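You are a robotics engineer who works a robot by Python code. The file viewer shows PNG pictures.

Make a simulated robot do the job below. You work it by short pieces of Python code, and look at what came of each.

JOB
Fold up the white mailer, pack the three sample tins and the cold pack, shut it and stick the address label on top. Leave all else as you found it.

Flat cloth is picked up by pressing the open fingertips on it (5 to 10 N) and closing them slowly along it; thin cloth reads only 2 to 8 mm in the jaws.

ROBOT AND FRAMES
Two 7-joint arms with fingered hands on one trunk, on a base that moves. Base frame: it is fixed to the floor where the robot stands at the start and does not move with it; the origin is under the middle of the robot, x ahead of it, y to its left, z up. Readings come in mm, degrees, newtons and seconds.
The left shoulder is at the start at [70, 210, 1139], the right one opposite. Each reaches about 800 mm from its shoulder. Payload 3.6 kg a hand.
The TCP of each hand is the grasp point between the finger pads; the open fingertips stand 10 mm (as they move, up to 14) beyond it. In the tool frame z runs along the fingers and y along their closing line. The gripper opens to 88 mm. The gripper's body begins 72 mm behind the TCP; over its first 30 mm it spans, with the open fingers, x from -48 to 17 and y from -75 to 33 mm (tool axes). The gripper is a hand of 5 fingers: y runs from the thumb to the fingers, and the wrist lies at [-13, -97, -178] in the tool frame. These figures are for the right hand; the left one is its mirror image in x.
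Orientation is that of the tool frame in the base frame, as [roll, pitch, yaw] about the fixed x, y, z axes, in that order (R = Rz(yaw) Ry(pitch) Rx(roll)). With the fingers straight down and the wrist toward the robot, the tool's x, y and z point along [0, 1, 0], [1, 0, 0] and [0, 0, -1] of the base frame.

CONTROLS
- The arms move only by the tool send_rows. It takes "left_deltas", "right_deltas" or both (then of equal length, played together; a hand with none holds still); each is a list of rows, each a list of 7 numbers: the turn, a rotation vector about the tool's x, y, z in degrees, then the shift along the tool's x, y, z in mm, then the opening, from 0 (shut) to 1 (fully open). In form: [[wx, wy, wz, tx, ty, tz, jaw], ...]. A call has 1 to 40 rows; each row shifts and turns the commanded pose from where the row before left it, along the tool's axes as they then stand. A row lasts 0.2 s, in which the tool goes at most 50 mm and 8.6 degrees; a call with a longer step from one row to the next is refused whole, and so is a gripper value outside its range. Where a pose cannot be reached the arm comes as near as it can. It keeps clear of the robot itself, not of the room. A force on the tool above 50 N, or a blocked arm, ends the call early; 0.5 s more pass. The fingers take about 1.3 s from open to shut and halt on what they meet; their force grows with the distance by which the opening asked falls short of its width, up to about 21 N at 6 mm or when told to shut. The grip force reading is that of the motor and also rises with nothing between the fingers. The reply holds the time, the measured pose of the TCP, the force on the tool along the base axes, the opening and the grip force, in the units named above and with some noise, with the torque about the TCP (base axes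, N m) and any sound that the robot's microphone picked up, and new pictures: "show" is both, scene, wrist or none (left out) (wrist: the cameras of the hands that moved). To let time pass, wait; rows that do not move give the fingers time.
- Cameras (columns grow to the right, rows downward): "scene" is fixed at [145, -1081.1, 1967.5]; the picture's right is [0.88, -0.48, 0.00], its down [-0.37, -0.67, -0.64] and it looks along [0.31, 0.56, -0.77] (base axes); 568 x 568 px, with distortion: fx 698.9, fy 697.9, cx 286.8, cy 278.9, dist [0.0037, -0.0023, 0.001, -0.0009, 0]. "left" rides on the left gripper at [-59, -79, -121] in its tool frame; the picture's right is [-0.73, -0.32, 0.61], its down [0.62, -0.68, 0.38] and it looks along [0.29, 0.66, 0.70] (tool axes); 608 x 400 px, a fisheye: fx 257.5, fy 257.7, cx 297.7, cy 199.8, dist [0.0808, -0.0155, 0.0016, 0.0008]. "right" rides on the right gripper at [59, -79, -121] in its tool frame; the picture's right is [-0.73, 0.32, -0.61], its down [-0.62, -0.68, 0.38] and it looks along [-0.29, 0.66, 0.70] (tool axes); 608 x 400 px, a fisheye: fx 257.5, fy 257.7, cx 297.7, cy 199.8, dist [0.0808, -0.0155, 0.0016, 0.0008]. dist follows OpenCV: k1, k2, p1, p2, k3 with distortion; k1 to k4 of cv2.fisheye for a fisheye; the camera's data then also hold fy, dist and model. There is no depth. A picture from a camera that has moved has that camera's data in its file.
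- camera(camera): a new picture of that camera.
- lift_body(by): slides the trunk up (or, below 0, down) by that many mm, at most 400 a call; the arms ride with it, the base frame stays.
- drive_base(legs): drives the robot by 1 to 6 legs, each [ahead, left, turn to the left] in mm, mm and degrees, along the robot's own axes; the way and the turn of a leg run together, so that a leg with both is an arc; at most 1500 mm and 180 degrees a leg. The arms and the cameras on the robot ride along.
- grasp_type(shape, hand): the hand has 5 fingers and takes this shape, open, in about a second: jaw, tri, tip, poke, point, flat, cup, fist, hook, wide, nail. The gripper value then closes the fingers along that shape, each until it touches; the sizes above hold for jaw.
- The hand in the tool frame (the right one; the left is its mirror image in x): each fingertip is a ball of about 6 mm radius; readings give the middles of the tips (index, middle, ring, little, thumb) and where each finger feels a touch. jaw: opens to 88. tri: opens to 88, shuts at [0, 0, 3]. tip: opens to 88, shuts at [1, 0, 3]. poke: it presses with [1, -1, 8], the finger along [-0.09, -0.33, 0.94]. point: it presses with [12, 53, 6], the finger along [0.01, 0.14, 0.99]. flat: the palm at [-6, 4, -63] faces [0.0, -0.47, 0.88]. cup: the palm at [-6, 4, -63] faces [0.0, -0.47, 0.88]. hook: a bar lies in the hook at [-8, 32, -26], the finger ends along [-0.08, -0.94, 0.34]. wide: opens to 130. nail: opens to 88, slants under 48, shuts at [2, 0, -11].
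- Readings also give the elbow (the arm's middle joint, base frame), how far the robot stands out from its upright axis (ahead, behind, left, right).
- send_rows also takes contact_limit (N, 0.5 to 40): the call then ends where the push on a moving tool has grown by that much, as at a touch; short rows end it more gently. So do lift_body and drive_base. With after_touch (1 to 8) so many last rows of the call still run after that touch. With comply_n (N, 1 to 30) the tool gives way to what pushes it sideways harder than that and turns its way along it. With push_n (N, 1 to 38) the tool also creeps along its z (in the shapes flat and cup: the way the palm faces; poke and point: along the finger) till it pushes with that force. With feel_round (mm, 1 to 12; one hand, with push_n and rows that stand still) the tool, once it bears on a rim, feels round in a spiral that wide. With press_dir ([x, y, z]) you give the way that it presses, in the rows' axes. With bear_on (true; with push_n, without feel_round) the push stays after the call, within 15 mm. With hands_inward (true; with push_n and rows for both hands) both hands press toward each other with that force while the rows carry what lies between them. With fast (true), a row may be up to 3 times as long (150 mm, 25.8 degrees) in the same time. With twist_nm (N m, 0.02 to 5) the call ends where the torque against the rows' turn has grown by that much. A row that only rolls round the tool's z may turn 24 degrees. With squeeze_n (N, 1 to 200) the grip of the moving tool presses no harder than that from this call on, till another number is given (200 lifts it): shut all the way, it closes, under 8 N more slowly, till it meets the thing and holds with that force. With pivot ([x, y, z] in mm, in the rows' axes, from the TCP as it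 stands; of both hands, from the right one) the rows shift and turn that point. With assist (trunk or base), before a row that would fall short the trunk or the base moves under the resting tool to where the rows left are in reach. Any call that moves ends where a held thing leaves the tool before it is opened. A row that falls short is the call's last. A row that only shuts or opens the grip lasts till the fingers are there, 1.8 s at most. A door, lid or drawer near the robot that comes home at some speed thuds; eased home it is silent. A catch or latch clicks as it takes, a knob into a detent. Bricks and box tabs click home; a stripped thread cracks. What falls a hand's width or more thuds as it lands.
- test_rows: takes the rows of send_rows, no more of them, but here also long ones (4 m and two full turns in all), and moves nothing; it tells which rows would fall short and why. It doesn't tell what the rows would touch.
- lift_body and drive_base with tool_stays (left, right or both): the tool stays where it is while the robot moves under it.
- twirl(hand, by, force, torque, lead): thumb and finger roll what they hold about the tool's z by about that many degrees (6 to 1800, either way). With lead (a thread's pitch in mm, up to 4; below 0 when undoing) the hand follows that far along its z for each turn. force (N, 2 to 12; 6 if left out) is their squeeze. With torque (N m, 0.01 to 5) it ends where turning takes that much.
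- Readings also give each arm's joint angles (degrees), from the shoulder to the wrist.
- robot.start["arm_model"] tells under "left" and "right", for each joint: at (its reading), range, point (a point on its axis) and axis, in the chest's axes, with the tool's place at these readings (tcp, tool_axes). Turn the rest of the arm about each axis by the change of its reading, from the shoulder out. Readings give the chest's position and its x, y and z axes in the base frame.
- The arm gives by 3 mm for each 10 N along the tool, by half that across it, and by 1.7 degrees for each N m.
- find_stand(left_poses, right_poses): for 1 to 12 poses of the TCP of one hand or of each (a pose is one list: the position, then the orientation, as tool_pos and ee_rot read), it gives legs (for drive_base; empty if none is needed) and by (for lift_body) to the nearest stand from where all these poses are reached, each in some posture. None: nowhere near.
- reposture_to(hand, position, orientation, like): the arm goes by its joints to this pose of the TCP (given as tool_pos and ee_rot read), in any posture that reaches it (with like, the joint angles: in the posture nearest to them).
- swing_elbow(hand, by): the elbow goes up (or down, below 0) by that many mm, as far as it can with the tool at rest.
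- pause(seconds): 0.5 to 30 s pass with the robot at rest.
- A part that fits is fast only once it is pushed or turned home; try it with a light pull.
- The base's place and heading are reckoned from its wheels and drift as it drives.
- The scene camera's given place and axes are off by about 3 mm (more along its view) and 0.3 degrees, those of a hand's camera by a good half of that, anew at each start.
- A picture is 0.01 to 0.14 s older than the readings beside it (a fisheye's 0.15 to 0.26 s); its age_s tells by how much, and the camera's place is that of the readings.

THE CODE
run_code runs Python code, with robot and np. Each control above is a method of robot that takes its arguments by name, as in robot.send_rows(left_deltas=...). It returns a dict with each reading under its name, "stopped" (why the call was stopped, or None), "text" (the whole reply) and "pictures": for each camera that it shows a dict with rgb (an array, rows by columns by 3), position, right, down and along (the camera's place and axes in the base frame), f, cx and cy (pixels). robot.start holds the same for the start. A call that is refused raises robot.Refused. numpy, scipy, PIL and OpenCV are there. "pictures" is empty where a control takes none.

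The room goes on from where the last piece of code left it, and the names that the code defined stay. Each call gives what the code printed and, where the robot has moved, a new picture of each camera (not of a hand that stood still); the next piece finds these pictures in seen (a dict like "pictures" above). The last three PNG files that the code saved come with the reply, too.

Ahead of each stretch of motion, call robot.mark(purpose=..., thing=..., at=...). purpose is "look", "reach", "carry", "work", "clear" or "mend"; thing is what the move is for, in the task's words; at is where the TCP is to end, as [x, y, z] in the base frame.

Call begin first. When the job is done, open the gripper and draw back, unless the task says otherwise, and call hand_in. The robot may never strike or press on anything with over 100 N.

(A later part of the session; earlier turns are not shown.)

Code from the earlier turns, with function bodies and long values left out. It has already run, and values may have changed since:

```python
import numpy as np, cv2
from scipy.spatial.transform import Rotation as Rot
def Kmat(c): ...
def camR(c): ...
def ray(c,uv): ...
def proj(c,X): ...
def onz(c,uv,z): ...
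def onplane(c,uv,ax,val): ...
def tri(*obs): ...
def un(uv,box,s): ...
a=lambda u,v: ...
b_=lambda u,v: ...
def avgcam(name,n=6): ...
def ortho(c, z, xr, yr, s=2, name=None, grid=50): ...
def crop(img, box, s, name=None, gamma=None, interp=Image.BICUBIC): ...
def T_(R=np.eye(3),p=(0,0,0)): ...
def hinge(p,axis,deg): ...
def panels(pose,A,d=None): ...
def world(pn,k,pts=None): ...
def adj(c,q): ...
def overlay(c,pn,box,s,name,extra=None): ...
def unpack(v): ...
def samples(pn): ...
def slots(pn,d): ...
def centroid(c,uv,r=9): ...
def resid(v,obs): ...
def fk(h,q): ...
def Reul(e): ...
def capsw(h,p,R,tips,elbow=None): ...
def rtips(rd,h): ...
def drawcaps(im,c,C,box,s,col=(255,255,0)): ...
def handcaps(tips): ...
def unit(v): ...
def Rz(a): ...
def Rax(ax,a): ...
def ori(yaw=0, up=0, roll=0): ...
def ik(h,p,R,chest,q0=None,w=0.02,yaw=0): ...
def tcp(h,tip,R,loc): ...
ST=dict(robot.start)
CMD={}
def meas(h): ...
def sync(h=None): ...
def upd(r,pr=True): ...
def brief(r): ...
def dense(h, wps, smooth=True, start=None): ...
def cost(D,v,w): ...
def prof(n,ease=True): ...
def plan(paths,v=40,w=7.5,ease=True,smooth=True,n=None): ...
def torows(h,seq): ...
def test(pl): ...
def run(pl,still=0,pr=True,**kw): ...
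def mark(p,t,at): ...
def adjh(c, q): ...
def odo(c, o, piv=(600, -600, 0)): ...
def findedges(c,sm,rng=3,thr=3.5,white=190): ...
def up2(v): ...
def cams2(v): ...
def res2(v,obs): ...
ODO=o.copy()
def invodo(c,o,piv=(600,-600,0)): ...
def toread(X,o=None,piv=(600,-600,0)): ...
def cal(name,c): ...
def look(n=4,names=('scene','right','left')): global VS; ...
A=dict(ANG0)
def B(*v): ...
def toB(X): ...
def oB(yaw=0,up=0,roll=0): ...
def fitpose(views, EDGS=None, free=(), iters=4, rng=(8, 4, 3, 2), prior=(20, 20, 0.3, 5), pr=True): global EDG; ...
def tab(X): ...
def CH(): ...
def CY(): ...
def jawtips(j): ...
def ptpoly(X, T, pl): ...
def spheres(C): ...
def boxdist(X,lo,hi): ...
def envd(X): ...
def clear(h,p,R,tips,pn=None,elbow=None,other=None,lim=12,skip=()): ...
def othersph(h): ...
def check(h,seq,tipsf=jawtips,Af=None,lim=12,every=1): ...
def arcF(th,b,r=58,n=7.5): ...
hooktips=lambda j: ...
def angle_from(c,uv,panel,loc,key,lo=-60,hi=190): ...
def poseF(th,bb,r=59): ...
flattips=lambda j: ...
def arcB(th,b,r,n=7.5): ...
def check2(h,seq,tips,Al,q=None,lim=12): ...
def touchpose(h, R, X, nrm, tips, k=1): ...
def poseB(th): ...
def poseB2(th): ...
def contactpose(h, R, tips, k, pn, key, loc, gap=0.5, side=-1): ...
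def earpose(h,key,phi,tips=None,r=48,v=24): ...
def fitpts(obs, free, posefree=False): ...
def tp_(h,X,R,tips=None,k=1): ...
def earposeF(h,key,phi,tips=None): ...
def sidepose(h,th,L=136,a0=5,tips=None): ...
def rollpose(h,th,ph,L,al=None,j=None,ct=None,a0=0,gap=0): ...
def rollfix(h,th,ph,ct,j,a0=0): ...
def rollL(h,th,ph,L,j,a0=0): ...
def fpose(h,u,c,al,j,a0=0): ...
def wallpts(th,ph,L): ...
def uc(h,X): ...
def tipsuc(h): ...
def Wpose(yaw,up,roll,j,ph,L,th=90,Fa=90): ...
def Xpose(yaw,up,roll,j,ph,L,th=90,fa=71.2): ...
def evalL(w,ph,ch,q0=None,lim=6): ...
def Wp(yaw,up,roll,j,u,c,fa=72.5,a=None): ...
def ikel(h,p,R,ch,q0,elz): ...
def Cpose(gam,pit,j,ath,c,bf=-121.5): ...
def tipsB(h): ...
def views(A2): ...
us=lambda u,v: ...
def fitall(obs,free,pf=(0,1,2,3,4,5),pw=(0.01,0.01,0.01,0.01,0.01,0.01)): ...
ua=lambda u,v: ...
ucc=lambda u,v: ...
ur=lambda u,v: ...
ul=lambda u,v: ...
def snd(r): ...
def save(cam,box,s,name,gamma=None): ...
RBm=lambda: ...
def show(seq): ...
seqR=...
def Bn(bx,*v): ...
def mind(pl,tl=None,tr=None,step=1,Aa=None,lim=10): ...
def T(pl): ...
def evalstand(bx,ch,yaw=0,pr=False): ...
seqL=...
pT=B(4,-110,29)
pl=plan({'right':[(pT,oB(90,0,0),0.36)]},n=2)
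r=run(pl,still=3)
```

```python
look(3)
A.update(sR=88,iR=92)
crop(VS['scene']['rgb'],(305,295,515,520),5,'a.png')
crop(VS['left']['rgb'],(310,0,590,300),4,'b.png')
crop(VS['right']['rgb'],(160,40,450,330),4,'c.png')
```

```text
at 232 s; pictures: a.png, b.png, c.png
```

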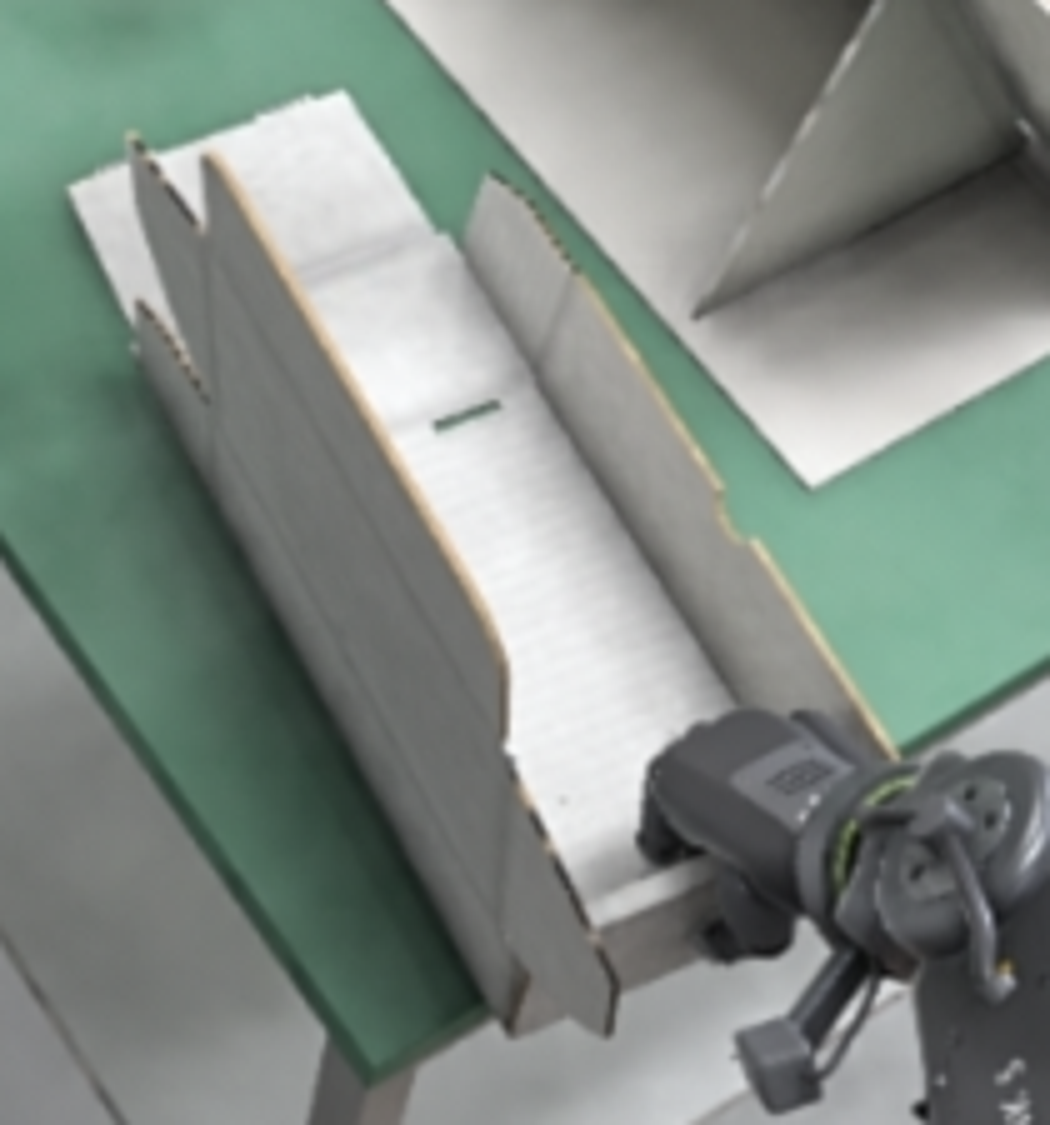

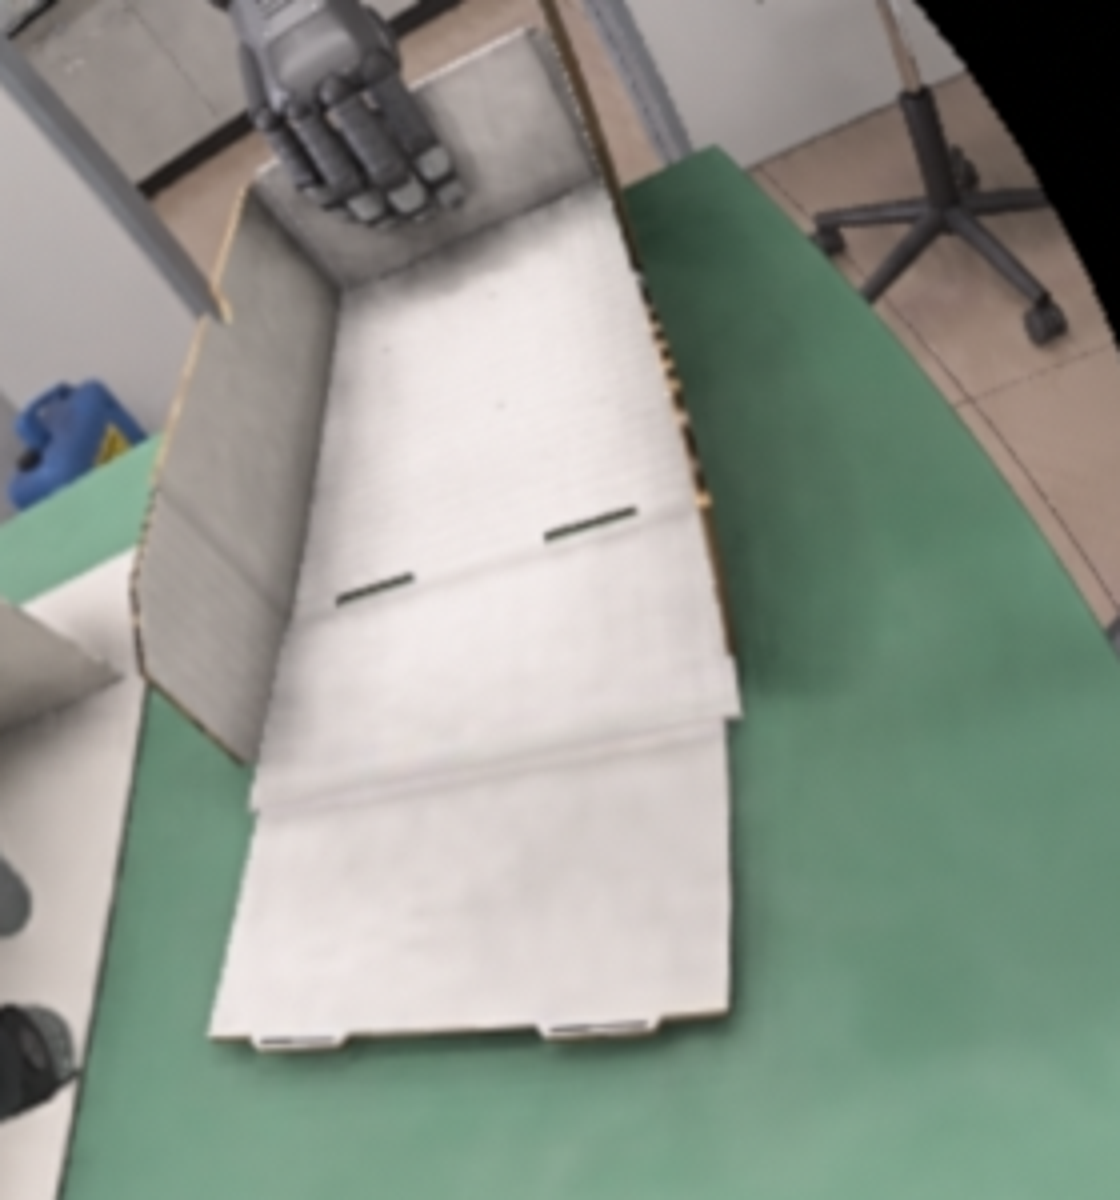

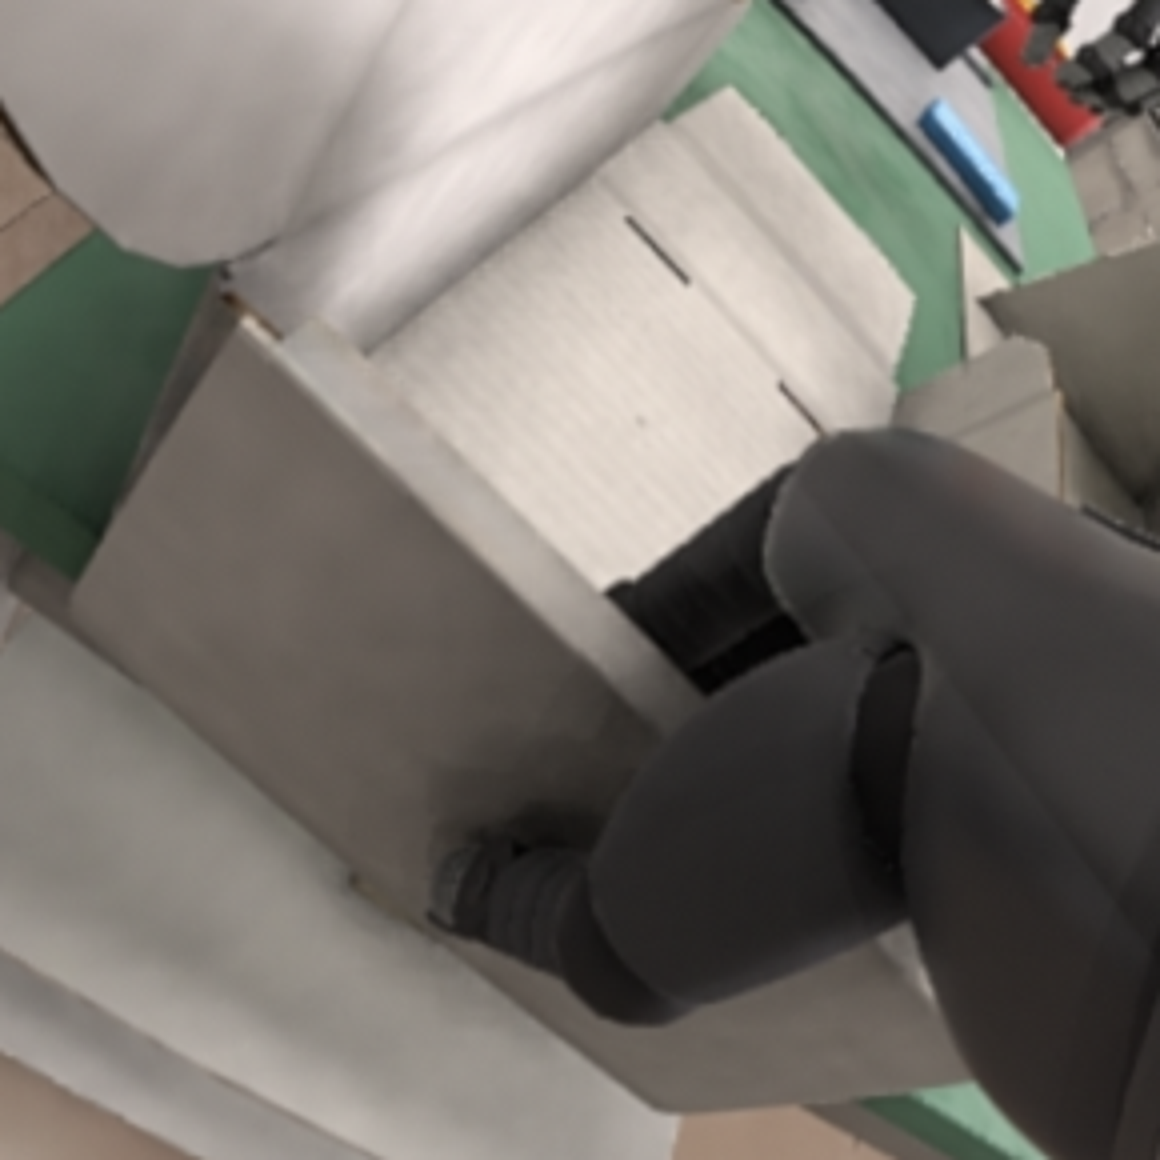

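```python
def OB(cam,org,s,lst):
    return [(VS[cam],un(uv,org,s),k,xy) for uv,k,xy in lst]
obs=OB('scene',(305,295),5,[((67,187),'iL',(-63.1,263.4)),((346,90),'iL',(63.1,263.4)),((435,427),'base',(22,108.9)),((500,404),'base',(50,108.9)),((492,174),'eFL',(123.5,176.6)),((143,303),'eBL',(-123.5,176.6)),((131,135),'dL',(-246.4,167.8)),((508,1036),'base',(-69.9,-113.8)),((612,1035),'dR',(-200.4,-167.8))])
obs+=OB('left',(310,0),4,[((210,1034),'iL',(63.1,263.4)),((729,1012),'iL',(-63.1,263.4)),((336,602),'base',(50,108.9)),((414,576),'base',(22,108.9)),((545,537),'base',(-22,108.9)),((637,511),'base',(-50,108.9)),((741,717),'oL',(-70,186.6)),((147,677),'eFL',(123.5,176.6))])
obs+=OB('right',(160,40),4,[((627,217),'base',(-50,108.9)),((690,283),'base',(-22,108.9)),((781,383),'base',(22,108.9)),((731,86),'iL',(-63.1,263.4)),((915,297),'iL',(63.1,263.4)),((70,608),'base',(-69.9,-113.8)),((665,1112),'base',(69.9,-113.8)),((243,320),'oR',(-70,-186.6))])
b6,a6=fitall(obs,dict(B=85,F=85,lid=0,oR=90))
```

```text
[ 635.8 -641.3  801.6   -5.8    0.4   -0.1] {'B': 84.7, 'F': 84.3, 'lid': -2.1, 'oR': 92.2} res [ 0.4  1.2 -0.1  1.2  0.2 -0.6 -0.1 -0.9 -0.6 -1.1 -0.3 -1.8 -0.1 -0.3  0.5 -1.1  0.2  0.8  0.4  0.5 -0.3 -0.2 -0.2  0.3 -0.4  0.5 -0.5  0.4 -0.8  0.3 -0.8
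 -1.1 -0.8 -0.3 -0.5 -0.1 -0.6 -0.2 -0.6 -0.1 -1.2 -0.  -0.7  0.2 -1.2  0.3 -0.7 -0.1 -0.2 -0.4]
at 232 s; pictures: none, as the robot has not moved
```

```python
BOX=np.array([635.8,-641.3,803,-5.8]); A.update(B=85,F=84.5,lid=-2,oR=92)
def Tbox(bx):
    M=np.eye(4); M[:3,:3]=Rot.from_euler('z',bx[3],degrees=True).as_matrix(); M[:3,3]=bx[:3]; return M
def carry(h,b0,b1,pose=None):
    p,R=pose or CMD[h]
    M=Tbox(b1)@np.linalg.inv(Tbox(b0))
    return (M[:3,:3]@p+M[:3,3],M[:3,:3]@R)
def chain(h,seq,ch,q,yaw=-0.9,pr=True):
    for e in seq:
        q,er,m,el=ik(h,e[0],e[1],np.array(ch,float),q0=np.array(q,float),yaw=yaw)
        if pr: print(np.round(e[0]),np.round(q),'e%.0f m%.0f'%(er,m),np.round(el))
    return q
sync('right')
BOXn=np.array([600,-505,803,0.])
mid=(BOX*0.6+BOXn*0.4); mid[3]=-2; mid[0]=612
seq=[carry('right',BOX,mid)+(0.0,),carry('right',BOX,BOXn)+(0.0,)]
pl=plan({'right':seq},v=28,w=4)
print(len(pl['right']),T(pl))
L_=[((92,168,104),(-60,16,0)),((91,168,32),(-80,30,0)),((30,70,32),(-70,30,0)),((-90,175,32),(-60,25,0)),((-20,70,32),(-95,25,0)),((0,338,12),(-80,5,0)),((0,200,60),(-90,45,0)),((0,123,92),(-90,45,0)),((0,110,60),(-90,25,0)),((0,110,22),(-90,0,0))]
sq_=[(Bn(BOXn,*v),ori(*o)) for v,o in L_]
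chain('left',sq_,[146,-392,1140],ST['left_joint angles'])
print()
chain('left',sq_,[146,-392,1140],[60,70,-85,100,-40,20,90])
chain('right',seq[-1:],[146,-392,1140],ST['right_joint angles'])
```

```text
test 6 rows: every row is in reach
right fingertips at the last pose, as now bent (base frame): [[594.0, -609.0, 827.0], [608.0, -608.0, 828.0], [623.0, -607.0, 832.0], [635.0, -608.0, 841.0], [600.0, -625.0, 829.0]]
6 True
[ 692. -337.  907.] [ 69.  46. -78. 101.  82. -37.  -8.] e0 m43 [ 441.   15. 1061.]
[ 691. -337.  835.] [ 47.  37. -57.  79. 118. -48. -73.] e0 m33 [420. -21. 973.]
[ 630. -435.  835.] [ 36.  32. -56. 101.  74. -33. -30.] e0 m43 [394. -45. 928.]
[ 510. -330.  835.] [  6.  53. -39. 134.  48. -34.  -5.] e0 m10 [264.  52. 946.]
[ 580. -435.  835.] [ 42.  31. -59.  97.  98. -52. -56.] e0 m29 [417. -51. 945.]
[ 600. -167.  815.] [ 46.  65. -63. 101. 107. -54. -61.] e0 m27 [ 342.   83. 1044.]
[ 600. -305.  863.] [ 26.  43. -37.  92. 129. -61. -85.] e0 m20 [347.  11. 938.]
[ 600. -382.  895.] [ 30.  35. -40.  98. 118. -54. -72.] e0 m27 [371. -24. 925.]
[ 600. -395.  863.] [ 46.  38. -60. 100. 103. -49. -53.] e0 m32 [415. -16. 972.]
[ 600. -395.  825.] [ 68.  33. -86.  99.  88. -51. -30.] e0 m30 [ 474.  -43. 1039.]

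[ 692. -337.  907.] [ 111.   36. -136.  101.  -17.    4.  118.] e0 m11 [ 472.  -24. 1213.]
[ 691. -337.  835.] [ 69.  41. -94.  79. -25.  36.  87.] e0 m45 [ 452.   -5. 1047.]
[ 630. -435.  835.] [  43.   35.  -66.  101. -103.   26.  154.] e0 m18 [411. -31. 953.]
[ 510. -330.  835.] [ -11.   27.  -13.  134. -125.   58.  149.] e0 m10 [196. -49. 863.]
[ 580. -435.  835.] [ 39.  29. -55.  97. -85.  55. 124.] e0 m26 [411. -57. 935.]
[ 600. -167.  815.] [ 47.  65. -64. 101. -73.  54. 119.] e0 m27 [ 342.   83. 1046.]
[ 600. -305.  863.] [ 40.  51. -61.  92. -32.  53.  83.] e0 m28 [370.  38. 988.]
[ 600. -382.  895.] [ 49.  46. -69.  98. -34.  40.  90.] e0 m41 [406.  15. 996.]
[ 600. -395.  863.] [ 68.  43. -90. 100. -54.  32. 115.] e0 m44 [ 449.    1. 1050.]
[ 600. -395.  825.] [ 76.  33. -97.  99. -86.  44. 150.] e0 m22 [ 485.  -44. 1072.]
[ 601. -613.  832.] [  80.   59. -101.   96.  -60.   56.  106.] e0 m25 [ 386. -854. 1105.]
at 232 s; pictures: scene
```

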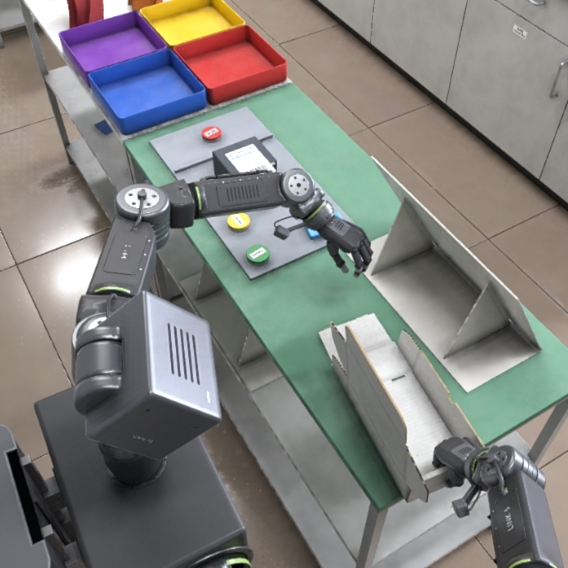

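```python
pl=plan({'right':seq},v=24,w=3,n=9)
mark('carry','white mailer',seq[-1][0])
r=run(pl); print(snd(r))
BOX=BOXn.copy()
look(3); views(A)
```

```text
t 234.0 stopped: None ['right_touch: [[5.3, 2.7, 3.6], [-9.4, 1.3, 2.8], [-22.2, 0.6, -0.9], [-34.6, -2.0, -10.3], [0.4, -8.3, 2.3]]', "right joints allow a turn about the tool's z of: [30.0, -50.0]"]
  l [687.7, -337.0, 918.0] [164.0, -0.2, 31.1] F [0.0, -0.1, -0.5] T [0.0, -0.03, -0.01] op 14.4 0.0 q [ 77.  66. -85.  74. 136. -53. -71.]
  r [600.6, -613.9, 832.6] [-179.9, -0.4, -175.7] F [-0.4, 0.2, 0.1] T [0.02, -0.02, 0.0] op 1.7 20.8 q [  91.   14. -116.   82.  -54.   35.  130.]
   err right [-0.2 -0.6  0.5] 0.4 deg
[]
None
at 234 s; pictures: scene, right, a.png, b.png, c.png
```

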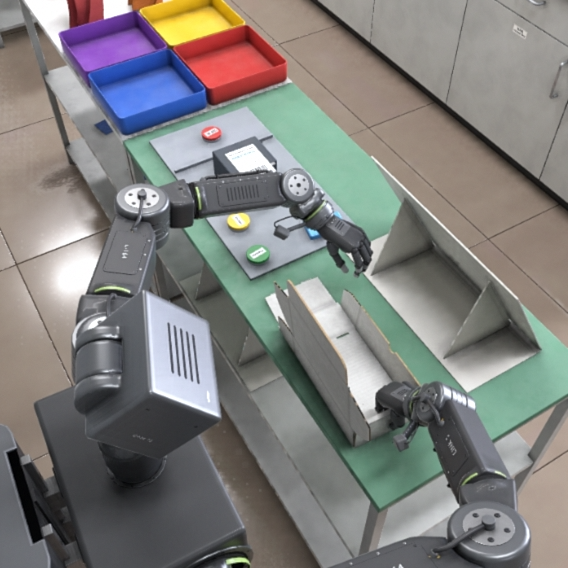

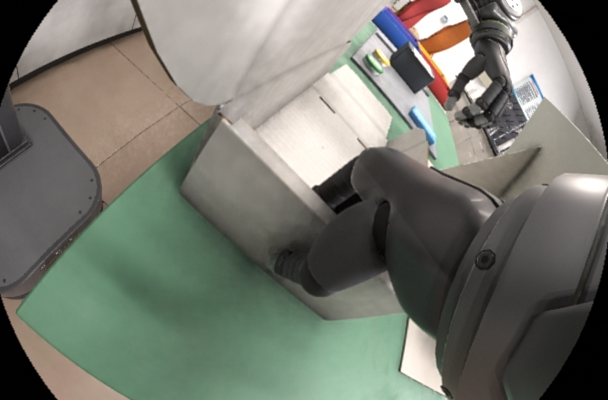

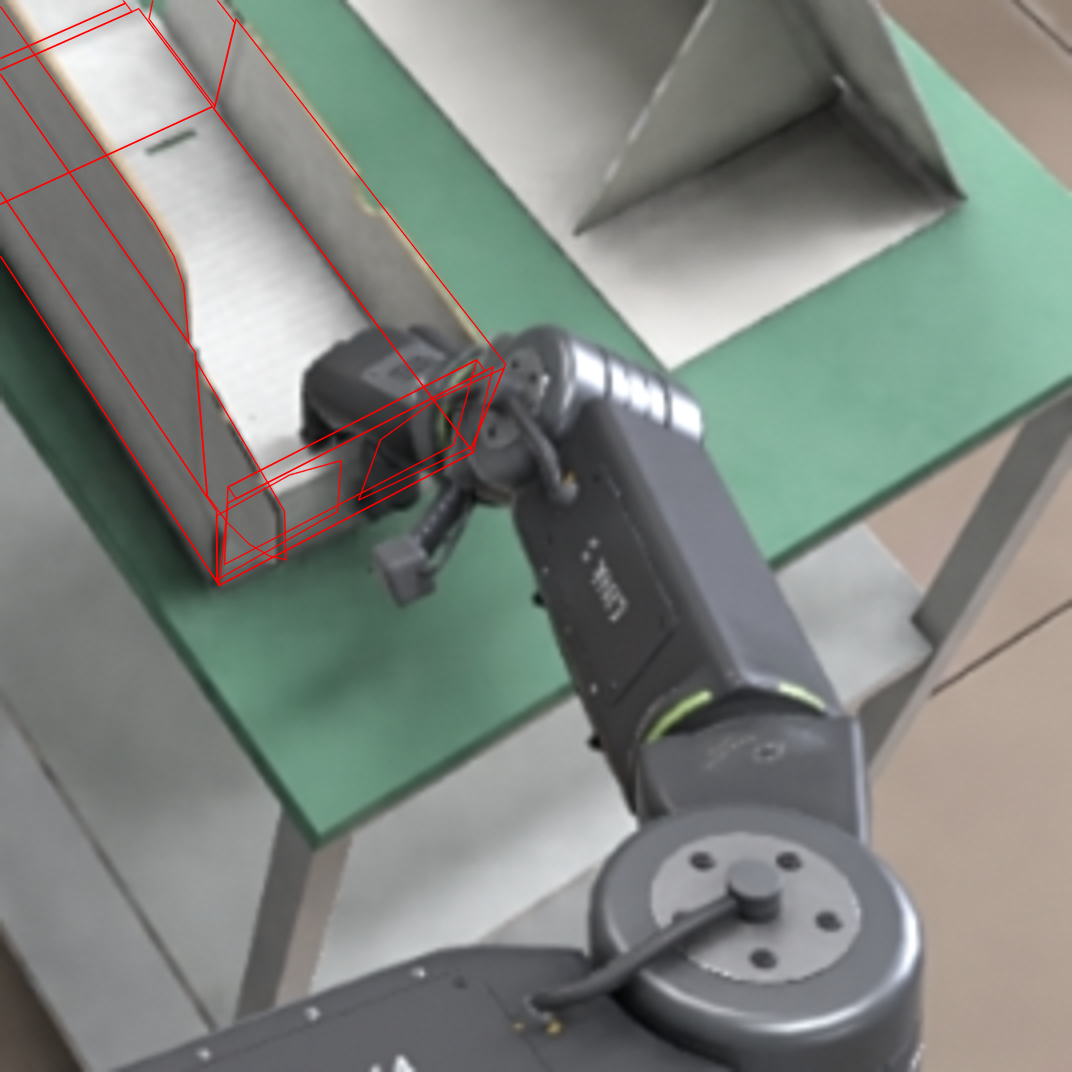

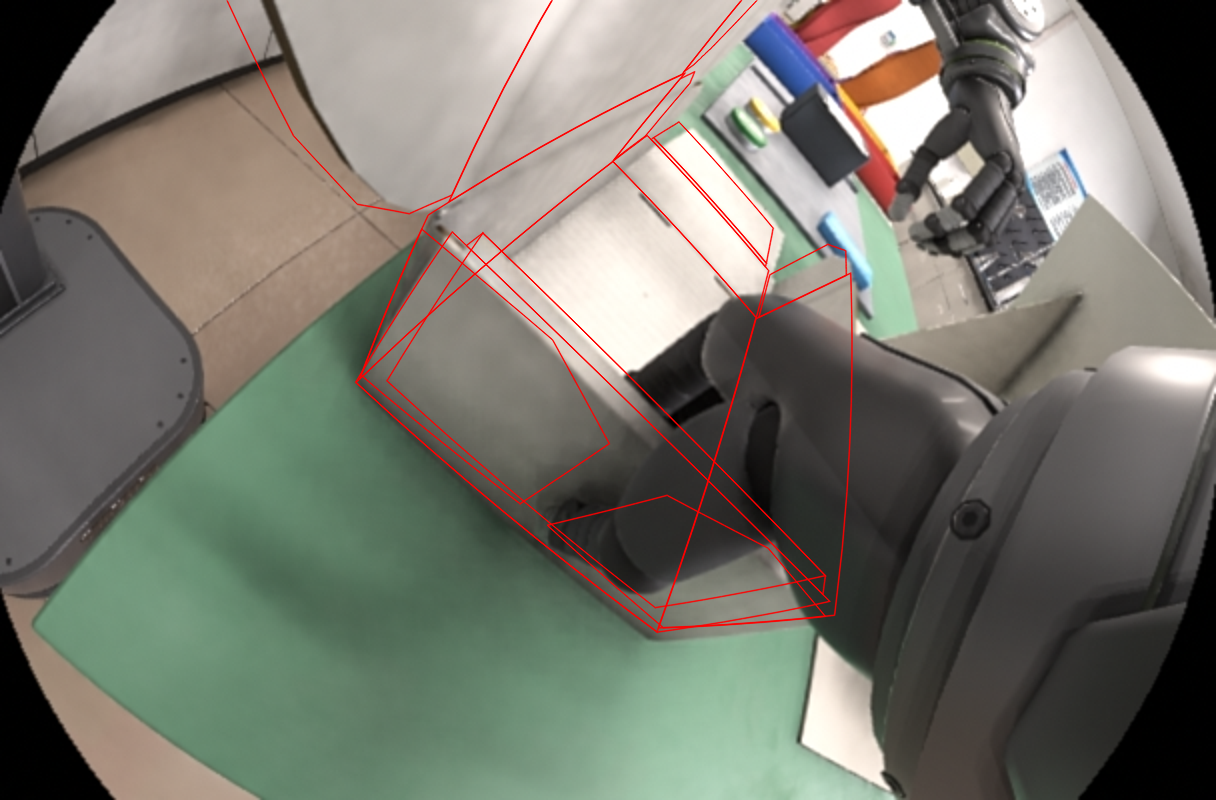

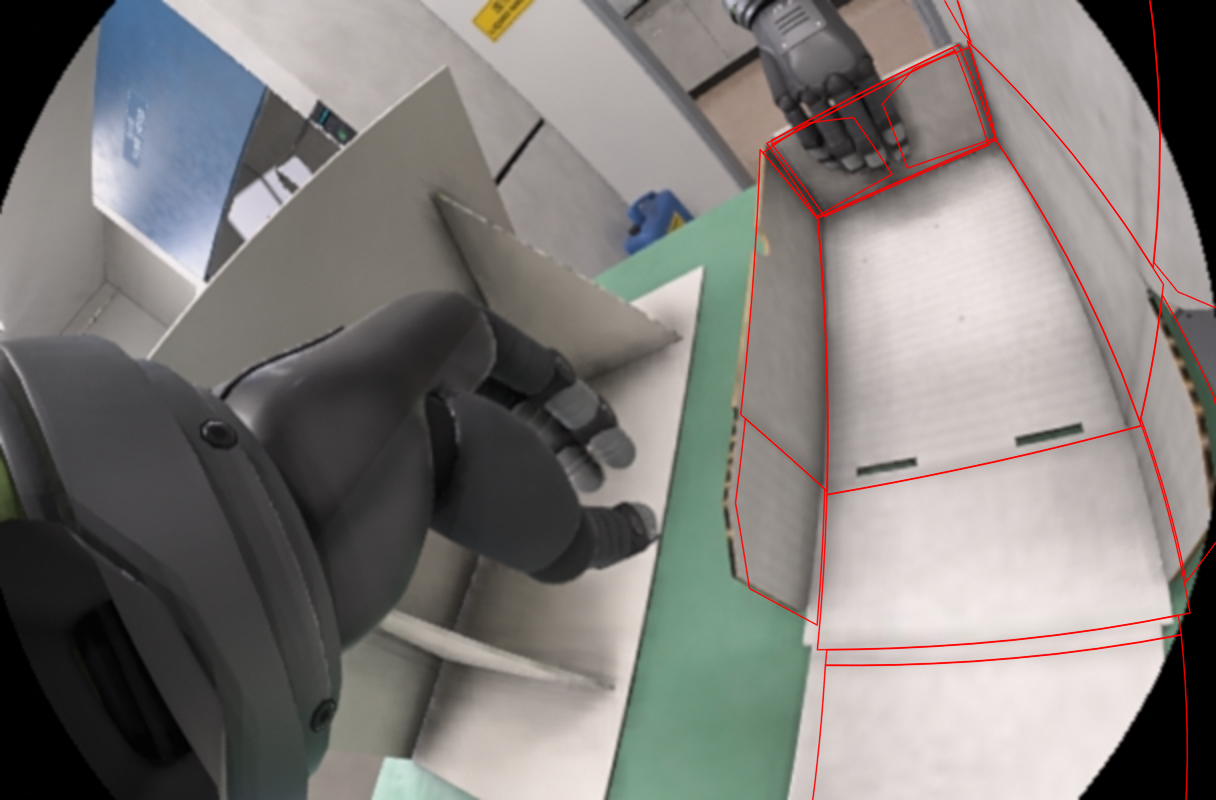

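```python
mark('reach','left ears of the white mailer',CMD['left'][0])
r=robot.drive_base(legs=[[29,279,0.6]],tool_stays='both')
upd(r); print(snd(r)); print(r['robot x, y, heading'],r['chest position'],r['left_elbow'],r['right_elbow'])
sync()
```

```text
t 240.3 stopped: None ['right_touch: [[4.7, 2.3, 3.7], [-7.9, 0.5, 3.8], [-22.8, 0.3, -0.6], [-35.9, -1.4, -9.6], [-0.7, -8.0, 2.1]]']
  l [690.2, -343.5, 919.8] [164.3, -0.2, 31.2] F [-0.4, -0.2, -0.8] T [0.01, 0.03, 0.0] op 14.4 0.0 q [  96.   44. -112.  103.   90.  -19.   -1.]
  r [599.4, -621.5, 831.8] [180.0, -0.2, -175.3] F [0.0, 0.0, 0.2] T [0.03, 0.0, 0.02] op 1.4 21.1 q [  92.   58. -117.   96.  -51.   50.  100.]
[]
None
[141.2, -395.6, -0.4] [145.1, -398.0, 1144.5] [453.3, 5.1, 1154.8] [393.4, -854.2, 1136.6]
at 240 s; pictures: scene, right, left
```

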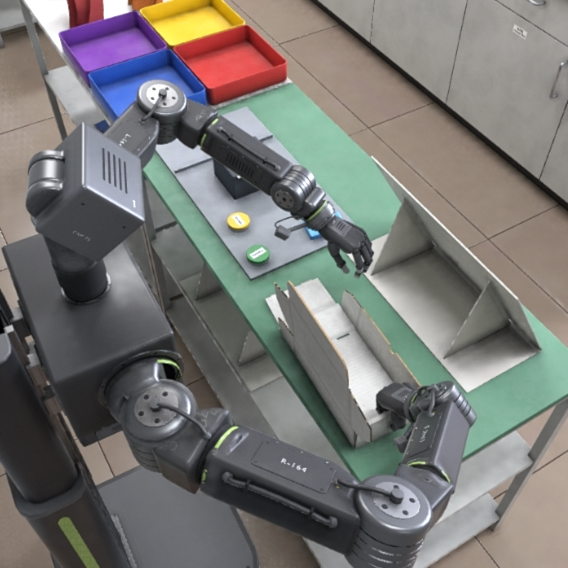

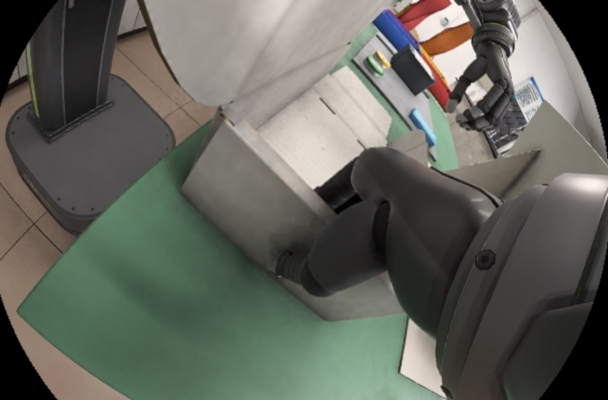

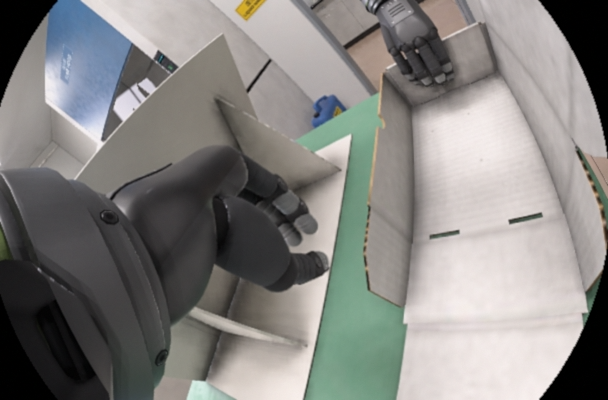

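```python
p,R=CMD['right']
mark('work','right side wall of the white mailer',p+np.array([0,0,-8]))
r=run({'right':[(p,R,0.0)]*6},push_n=22,bear_on=True); print(snd(r))
print([l for l in r['text'].split('\n') if 'press' in l or 'push' in l])
look(4)
crop(VS['scene']['rgb'],(250,260,460,470),5,'a.png')
crop(VS['left']['rgb'],(310,0,608,400),3,'b.png')
crop(VS['right']['rgb'],(160,40,450,330),4,'c.png')
```

```text
t 241.6 stopped: None ['left_mean force: [0.21, 0.26, 0.01]', 'right_mean force: [-0.61, -1.55, 15.94]', 'right_still pressing with: 22', 'right_touch: [[4.5, 1.7, 3.7], [-8.1, 0.9, 2.8], [-22.6, -1.9, -0.4], [-34.7, -2.3, -9.4], [0.0, -7.4, 1.5]]', "right joints allow a turn about the tool's z of: [30.0, -300.0]"]
  l [687.9, -343.6, 919.2] [164.2, -0.2, 31.1] F [0.6, -0.4, -0.6] T [0.02, 0.03, -0.05] op 14.4 0.1 q [  96.   44. -112.  103.   91.  -19.   -1.]
  r [599.0, -620.6, 829.2] [180.0, -0.1, -175.3] F [-1.3, -2.0, 21.6] T [-0.07, 0.0, 0.09] op 1.8 20.4 q [  91.   58. -117.   96.  -51.   50.  100.]
[]
None
['right_still pressing with: 22']
at 242 s; pictures: scene, a.png, b.png, c.png
```

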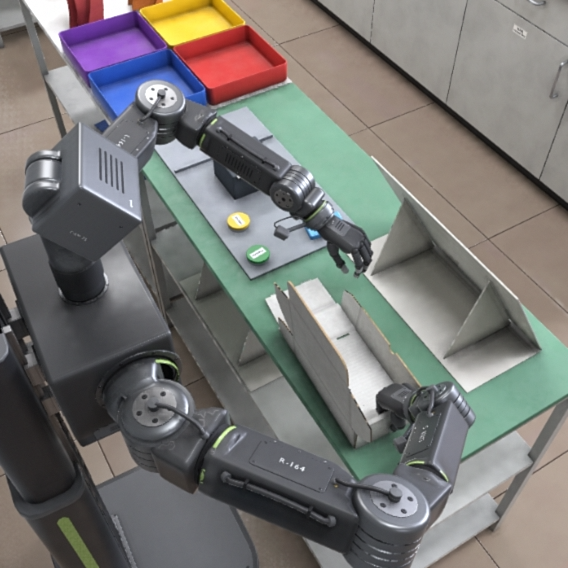

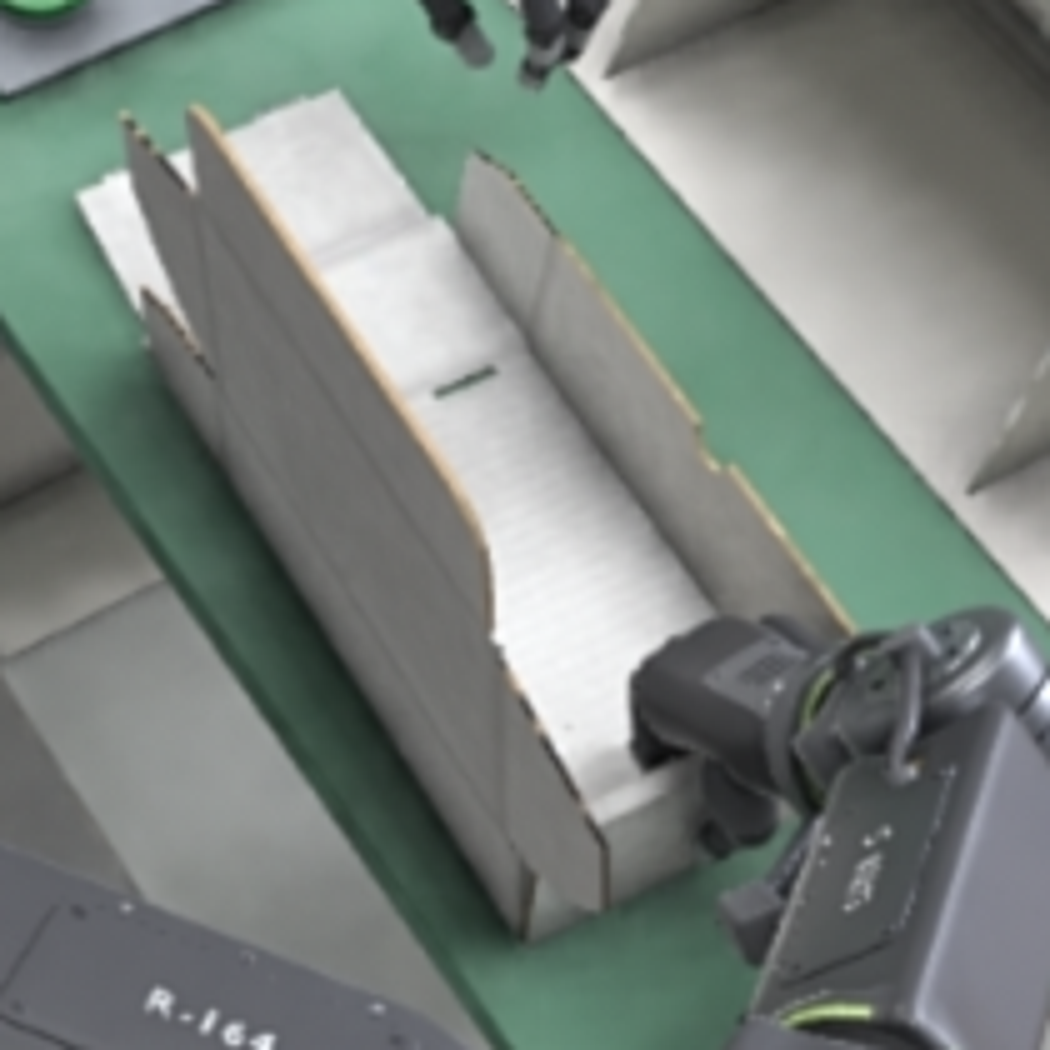

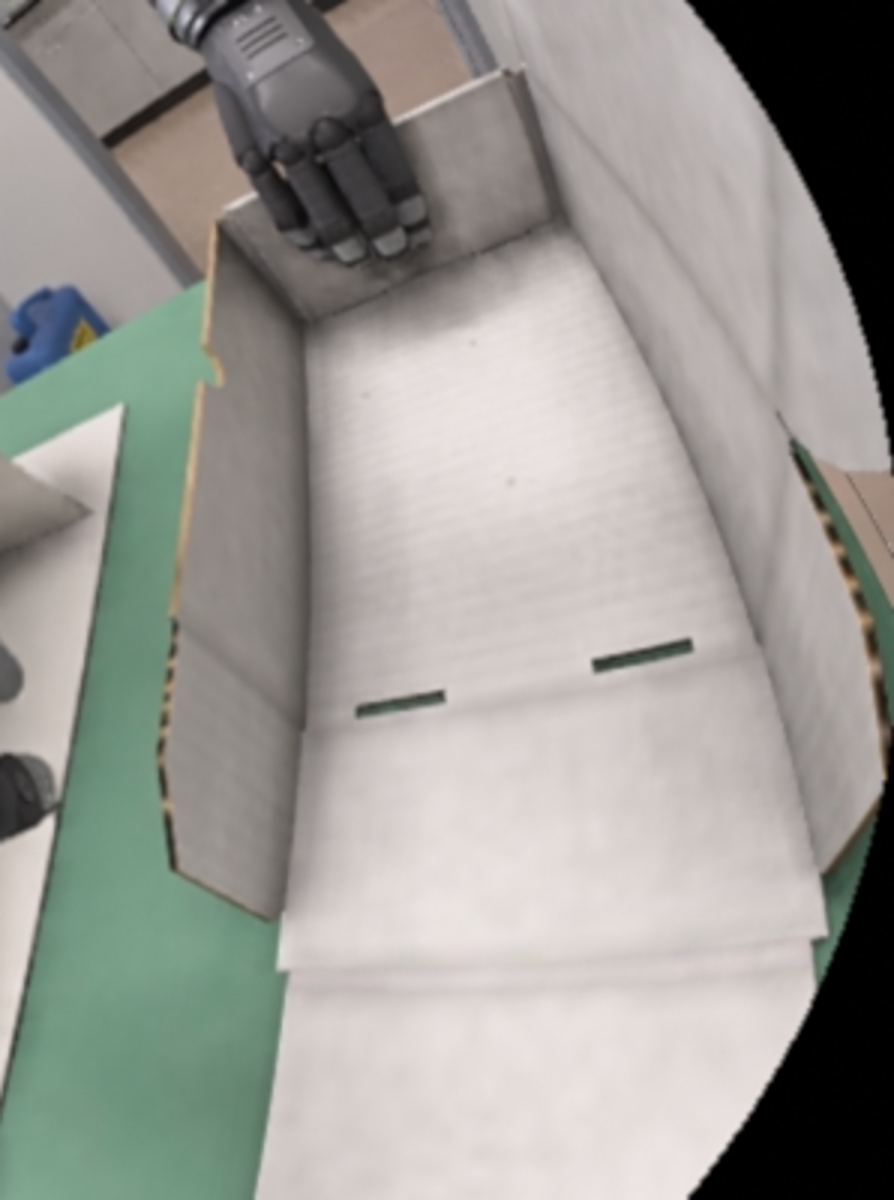

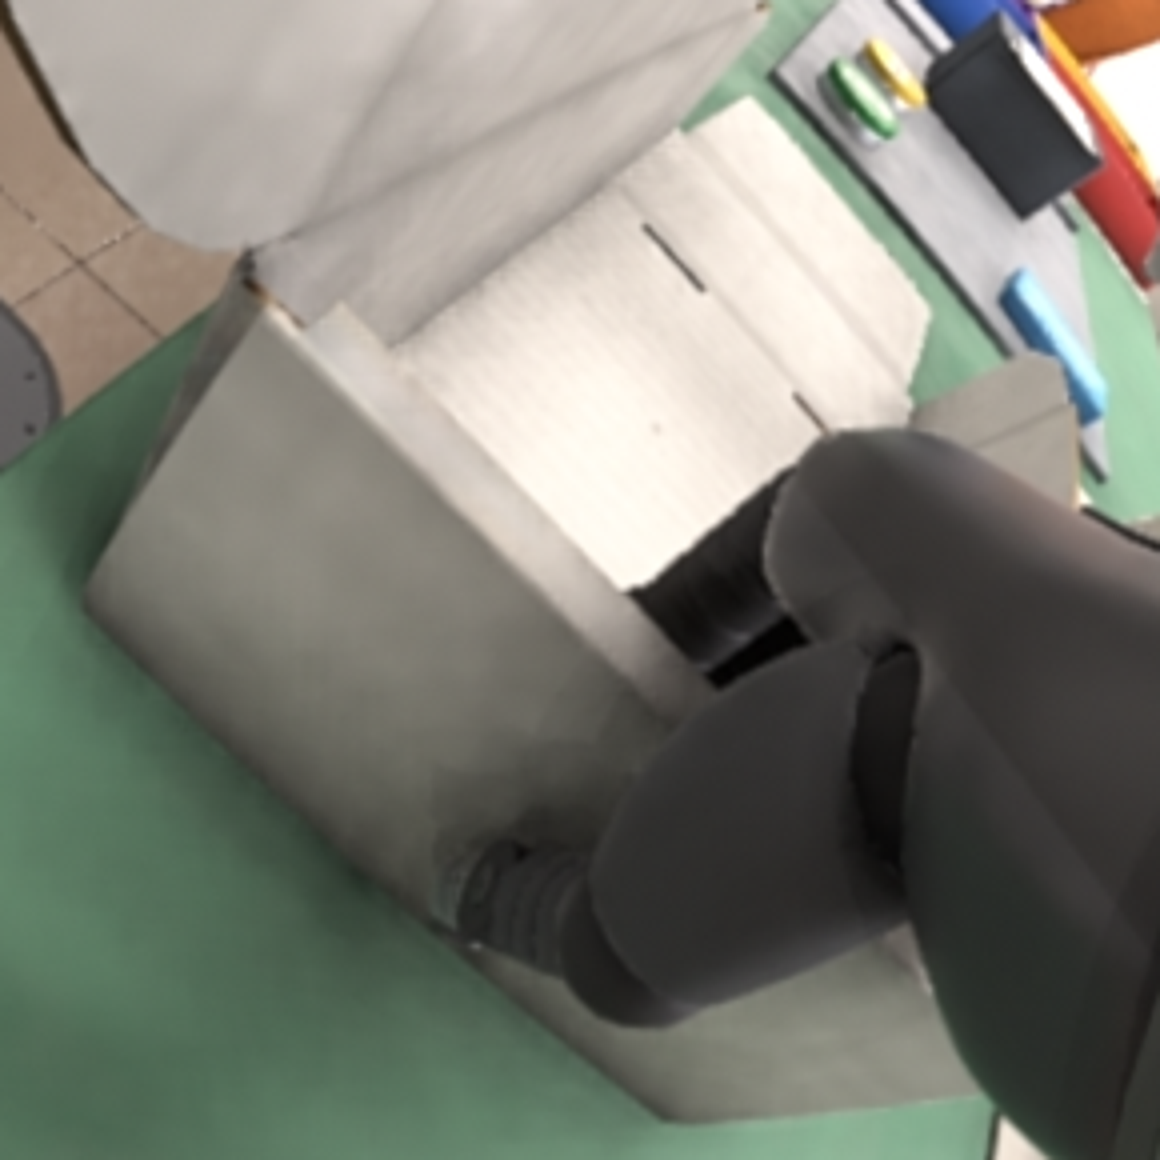

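```python
oS=OB('scene',(250,260),5,[((77,196),'iL',(-63.1,263.4)),((340,88),'iL',(63.1,263.4)),((436,394),'base',(22,108.9)),((496,371),'base',(50,108.9)),((475,151),'eFL',(123.5,176.6)),((145,290),'eBL',(-123.5,176.6)),((126,117),'dL',(-246.4,167.8)),((523,940),'base',(-69.9,-113.8)),((606,908),'dR',(-200.4,-167.8)),((443,215),'oL',(70,186.6))])
oH=OB('left',(310,0),3,[((356,713),'base',(50,108.9)),((446,696),'base',(22,108.9)),((592,665),'base',(-22,108.9)),((692,645),'base',(-50,108.9)),((277,970),'oL',(70,186.6)),((828,937),'oL',(-70,186.6)),((172,868),'eFL',(123.5,176.6)),((272,920),'eFL',(72.4,176.6)),((824,876),'eBL',(-72.4,176.6)),((174,618),'F',(141.1,112)),((793,440),'B',(-142.4,112))])
oH+=OB('right',(160,40),4,[((644,227),'base',(-50,108.9)),((707,292),'base',(-22,108.9)),((796,394),'base',(22,108.9)),((752,96),'iL',(-63.1,263.4)),((932,315),'iL',(63.1,263.4)),((84,600),'base',(-69.9,-113.8)),((675,1122),'base',(69.9,-113.8)),((265,305),'oR',(-70,-186.6))])
BOX=np.array([600,-512,803,-0.5])
bH,aH=fitall(oH,dict(B=85,F=85,oR=91),pf=(0,1,2,3))
A.update(B=aH['B'],F=aH['F'])
bS,aS=fitall(oS,dict(lid=-1),pf=(0,1,3))
print(ODO, toread(np.array([600,-500,800.])))
```

```text
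[ 602.3 -512.8  804.2   -1.1    0.     0. ] {'B': 85.0, 'F': 85.5, 'oR': 89.0} res [-0.2  0.1 -0.5  0.3 -0.2  0.4 -0.5  0.1 -0.1 -0.6 -0.2 -1.5  0.6  0.7  0.6  1.2 -0.3  0.4 -0.5 -0.  -0.1 -0.4  0.2 -0.4 -0.  -0.2  0.1 -0.1 -1.1  0.3 -0.7
  0.1 -0.5 -0.3  0.3  0.2 -0.2 -0.2]
[ 600.9 -510.1  803.    -1.5    0.     0. ] {'lid': -0.6} res [ 0.4  1.5  0.1  2.1  0.1 -0.   0.  -0.6 -0.8 -0.3  0.2 -1.3 -0.4 -1.2  0.1  0.2  0.1  0.2  0.   0.3]
[ 2.5 -8.8 -0. ] [ 597.5 -491.2  800. ]
at 242 s; pictures: none, as the robot has not moved
```

```python
BOX=np.array([602.3,-512.8,803.5,-1.1]); A.update(B=85,F=85,lid=-1,oR=90)
ODO=np.array([1.5,-5.5,-0.03])
from matplotlib.path import Path as _P
```

```text
Traceback (most recent call last):
  File "code124", line 3, in <module>
    from matplotlib.path import Path as _P
ModuleNotFoundError: No module named 'matplotlib'
at 242 s; pictures: none, as the robot has not moved
```

```python
def hs(h,p,R,tips,step=4):
    C_=[];Rr_=[];N_=[]
    for a_,b_,r_,n_ in capsw(h,p,R,tips):
        k=max(2,int(np.linalg.norm(b_-a_)/step)+1)
        for t_ in np.linspace(0,1,k): C_.append(a_+(b_-a_)*t_);Rr_.append(r_);N_.append(n_)
    return np.array(C_),np.array(Rr_,float),np.array(N_)
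def pdist(Pts,panel):
    T4,poly=panel[0],np.array(panel[-1],float)
    Lq=(Pts-T4[:3,3])@T4[:3,:3]
    a_=poly;b_=np.roll(poly,-1,0);e_=b_-a_
    t_=np.clip(((Lq[:,None,:2]-a_)*e_).sum(2)/(e_*e_).sum(1),0,1)
    d2=np.linalg.norm(Lq[:,None,:2]-(a_+t_[...,None]*e_),axis=2).min(1)
    cr_=e_[:,0]*(Lq[:,None,1]-a_[:,1])-e_[:,1]*(Lq[:,None,0]-a_[:,0])
    ins=(cr_>=-1e-9).all(1)|(cr_<=1e-9).all(1)
    d2[ins]=0
    return np.hypot(d2,Lq[:,2]),Lq
def pw(panel,xy,z=0):
    return panel[0][:3,:3]@np.array([xy[0],xy[1],z],float)+panel[0][:3,3]
def gapto(h,p,R,tips,panel):
    C_,r_,n_=hs(h,p,R,tips); d,Lq=pdist(C_,panel); d=d-r_-0.9; i=d.argmin()
    return d[i],n_[i],Lq[i]
def near(h,p,R,tips,Aa=None,lim=10,skip=()):
    pn=panels(BOX,dict(A,**(Aa or {}))); o=[]
    C_,r_,n_=hs(h,p,R,tips)
    for k in pn:
        if k in skip: continue
        d=pdist(C_,pn[k])[0]-r_-0.9; i=d.argmin()
        if d[i]<lim: o.append('%s-%s %.0f'%(k,n_[i],d[i]))
    z=(C_[:,2]-r_); i=z.argmin()
    if z[i]-801<lim: o.append('table-%s %.0f'%(n_[i],z[i]-801))
    return o
def slidein(h,p,R,tips,panel,dirn,back=60,gap=0):
    # from p-back*dirn advance along dirn to first contact
    s=-back
    for _ in range(200):
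        d,n_,Lq=gapto(h,p+s*dirn,R,tips,panel)
        if d-gap<0.1 or s>80: break
        s+=max(0.1,(d-gap)*0.9)
    return p+s*dirn,n_,Lq
def earp(h,key,phi,o,j,r=48,c=38,gap=0,Aa=None):
    pn=panels(BOX,dict(A,**{key:phi},**(Aa or {}))); P_=pn[key]; R=oB(*o); tp=jawtips(j)
    sa=1 if key[1]=='F' else -1; sb=1 if key[2]=='L' else -1
    nrm=P_[0][:3,2].copy(); nrm[2]=0; nrm/=np.linalg.norm(nrm)
    al=P_[0][:3,1]*sb; al=al.copy(); al[2]=0
    p=pw(P_,(sa*(70+c),sb*(112+r))); p[2]=BOX[2]+c
    for it in range(4):
        p2,n_,Lq=slidein(h,p,R,tp,P_,nrm,gap=gap)
        p=p2+al*(r-(abs(Lq[1])-112))
    p2,n_,Lq=slidein(h,p,R,tp,P_,nrm,gap=gap)
    return p2,R,j,n_,np.round([abs(Lq[1])-112,abs(Lq[0])-70])
print(type(panels(BOX,A)['eFL'][0]), len(panels(BOX,A)['eFL']))
J=0.15
for ph,yw in [(0,-72),(25,-72),(50,-72),(75,-72),(100,-70),(125,-66),(149,-62)]:
    e=earp('left','eFL',ph,(yw,32,0),J)
    print(ph,np.round(toB(e[0])),e[3],e[4],near('left',e[0],e[1],jawtips(J),{'eFL':ph},skip=('eFL',)))
for ph,yw in [(0,-75),(25,-75),(50,-75),(75,-75),(100,-75),(125,-78),(149,-82)]:
    e=earp('left','eBL',ph,(yw,32,0),J)
    print(ph,np.round(toB(e[0])),e[3],e[4],near('left',e[0],e[1],jawtips(J),{'eBL':ph,'eFL':84},lim=15,skip=('eBL',)))
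```

```text
<class 'numpy.ndarray'> 2
0 [102. 122.  38.] th [48. 67.] []
25 [ 64. 174.  38.] f0 [48. 65.] []
50 [ 46. 164.  38.] f0 [48. 63.] []
75 [ 31. 148.  38.] f0 [48. 54.] []
100 [ 12. 126.  38.] f1 [48. 55.] []
125 [ 3. 97. 38.] f2 [48. 58.] []
149 [15. 79. 38.] f2 [48. 59.] ['dL-cam 8']
0 [-119.  158.   38.] t3 [48. 64.] ['dL-f2 9']
25 [-99. 157.  38.] f3 [48. 67.] ['dL-f1 3']
50 [-71. 159.  38.] f2 [48. 63.] ['dL-f0 4']
75 [-44. 147.  38.] f1 [48. 55.] ['dL-palm 13']
100 [-24. 128.  38.] f0 [48. 53.] ['eFL-f2 0']
125 [-28. 107.  38.] f0 [48. 54.] ['eFL-t3 4']
149 [-39.  91.  38.] f0 [48. 55.] ['lid-palm 15', 'dL-palm 12']
at 242 s; pictures: none, as the robot has not moved
```

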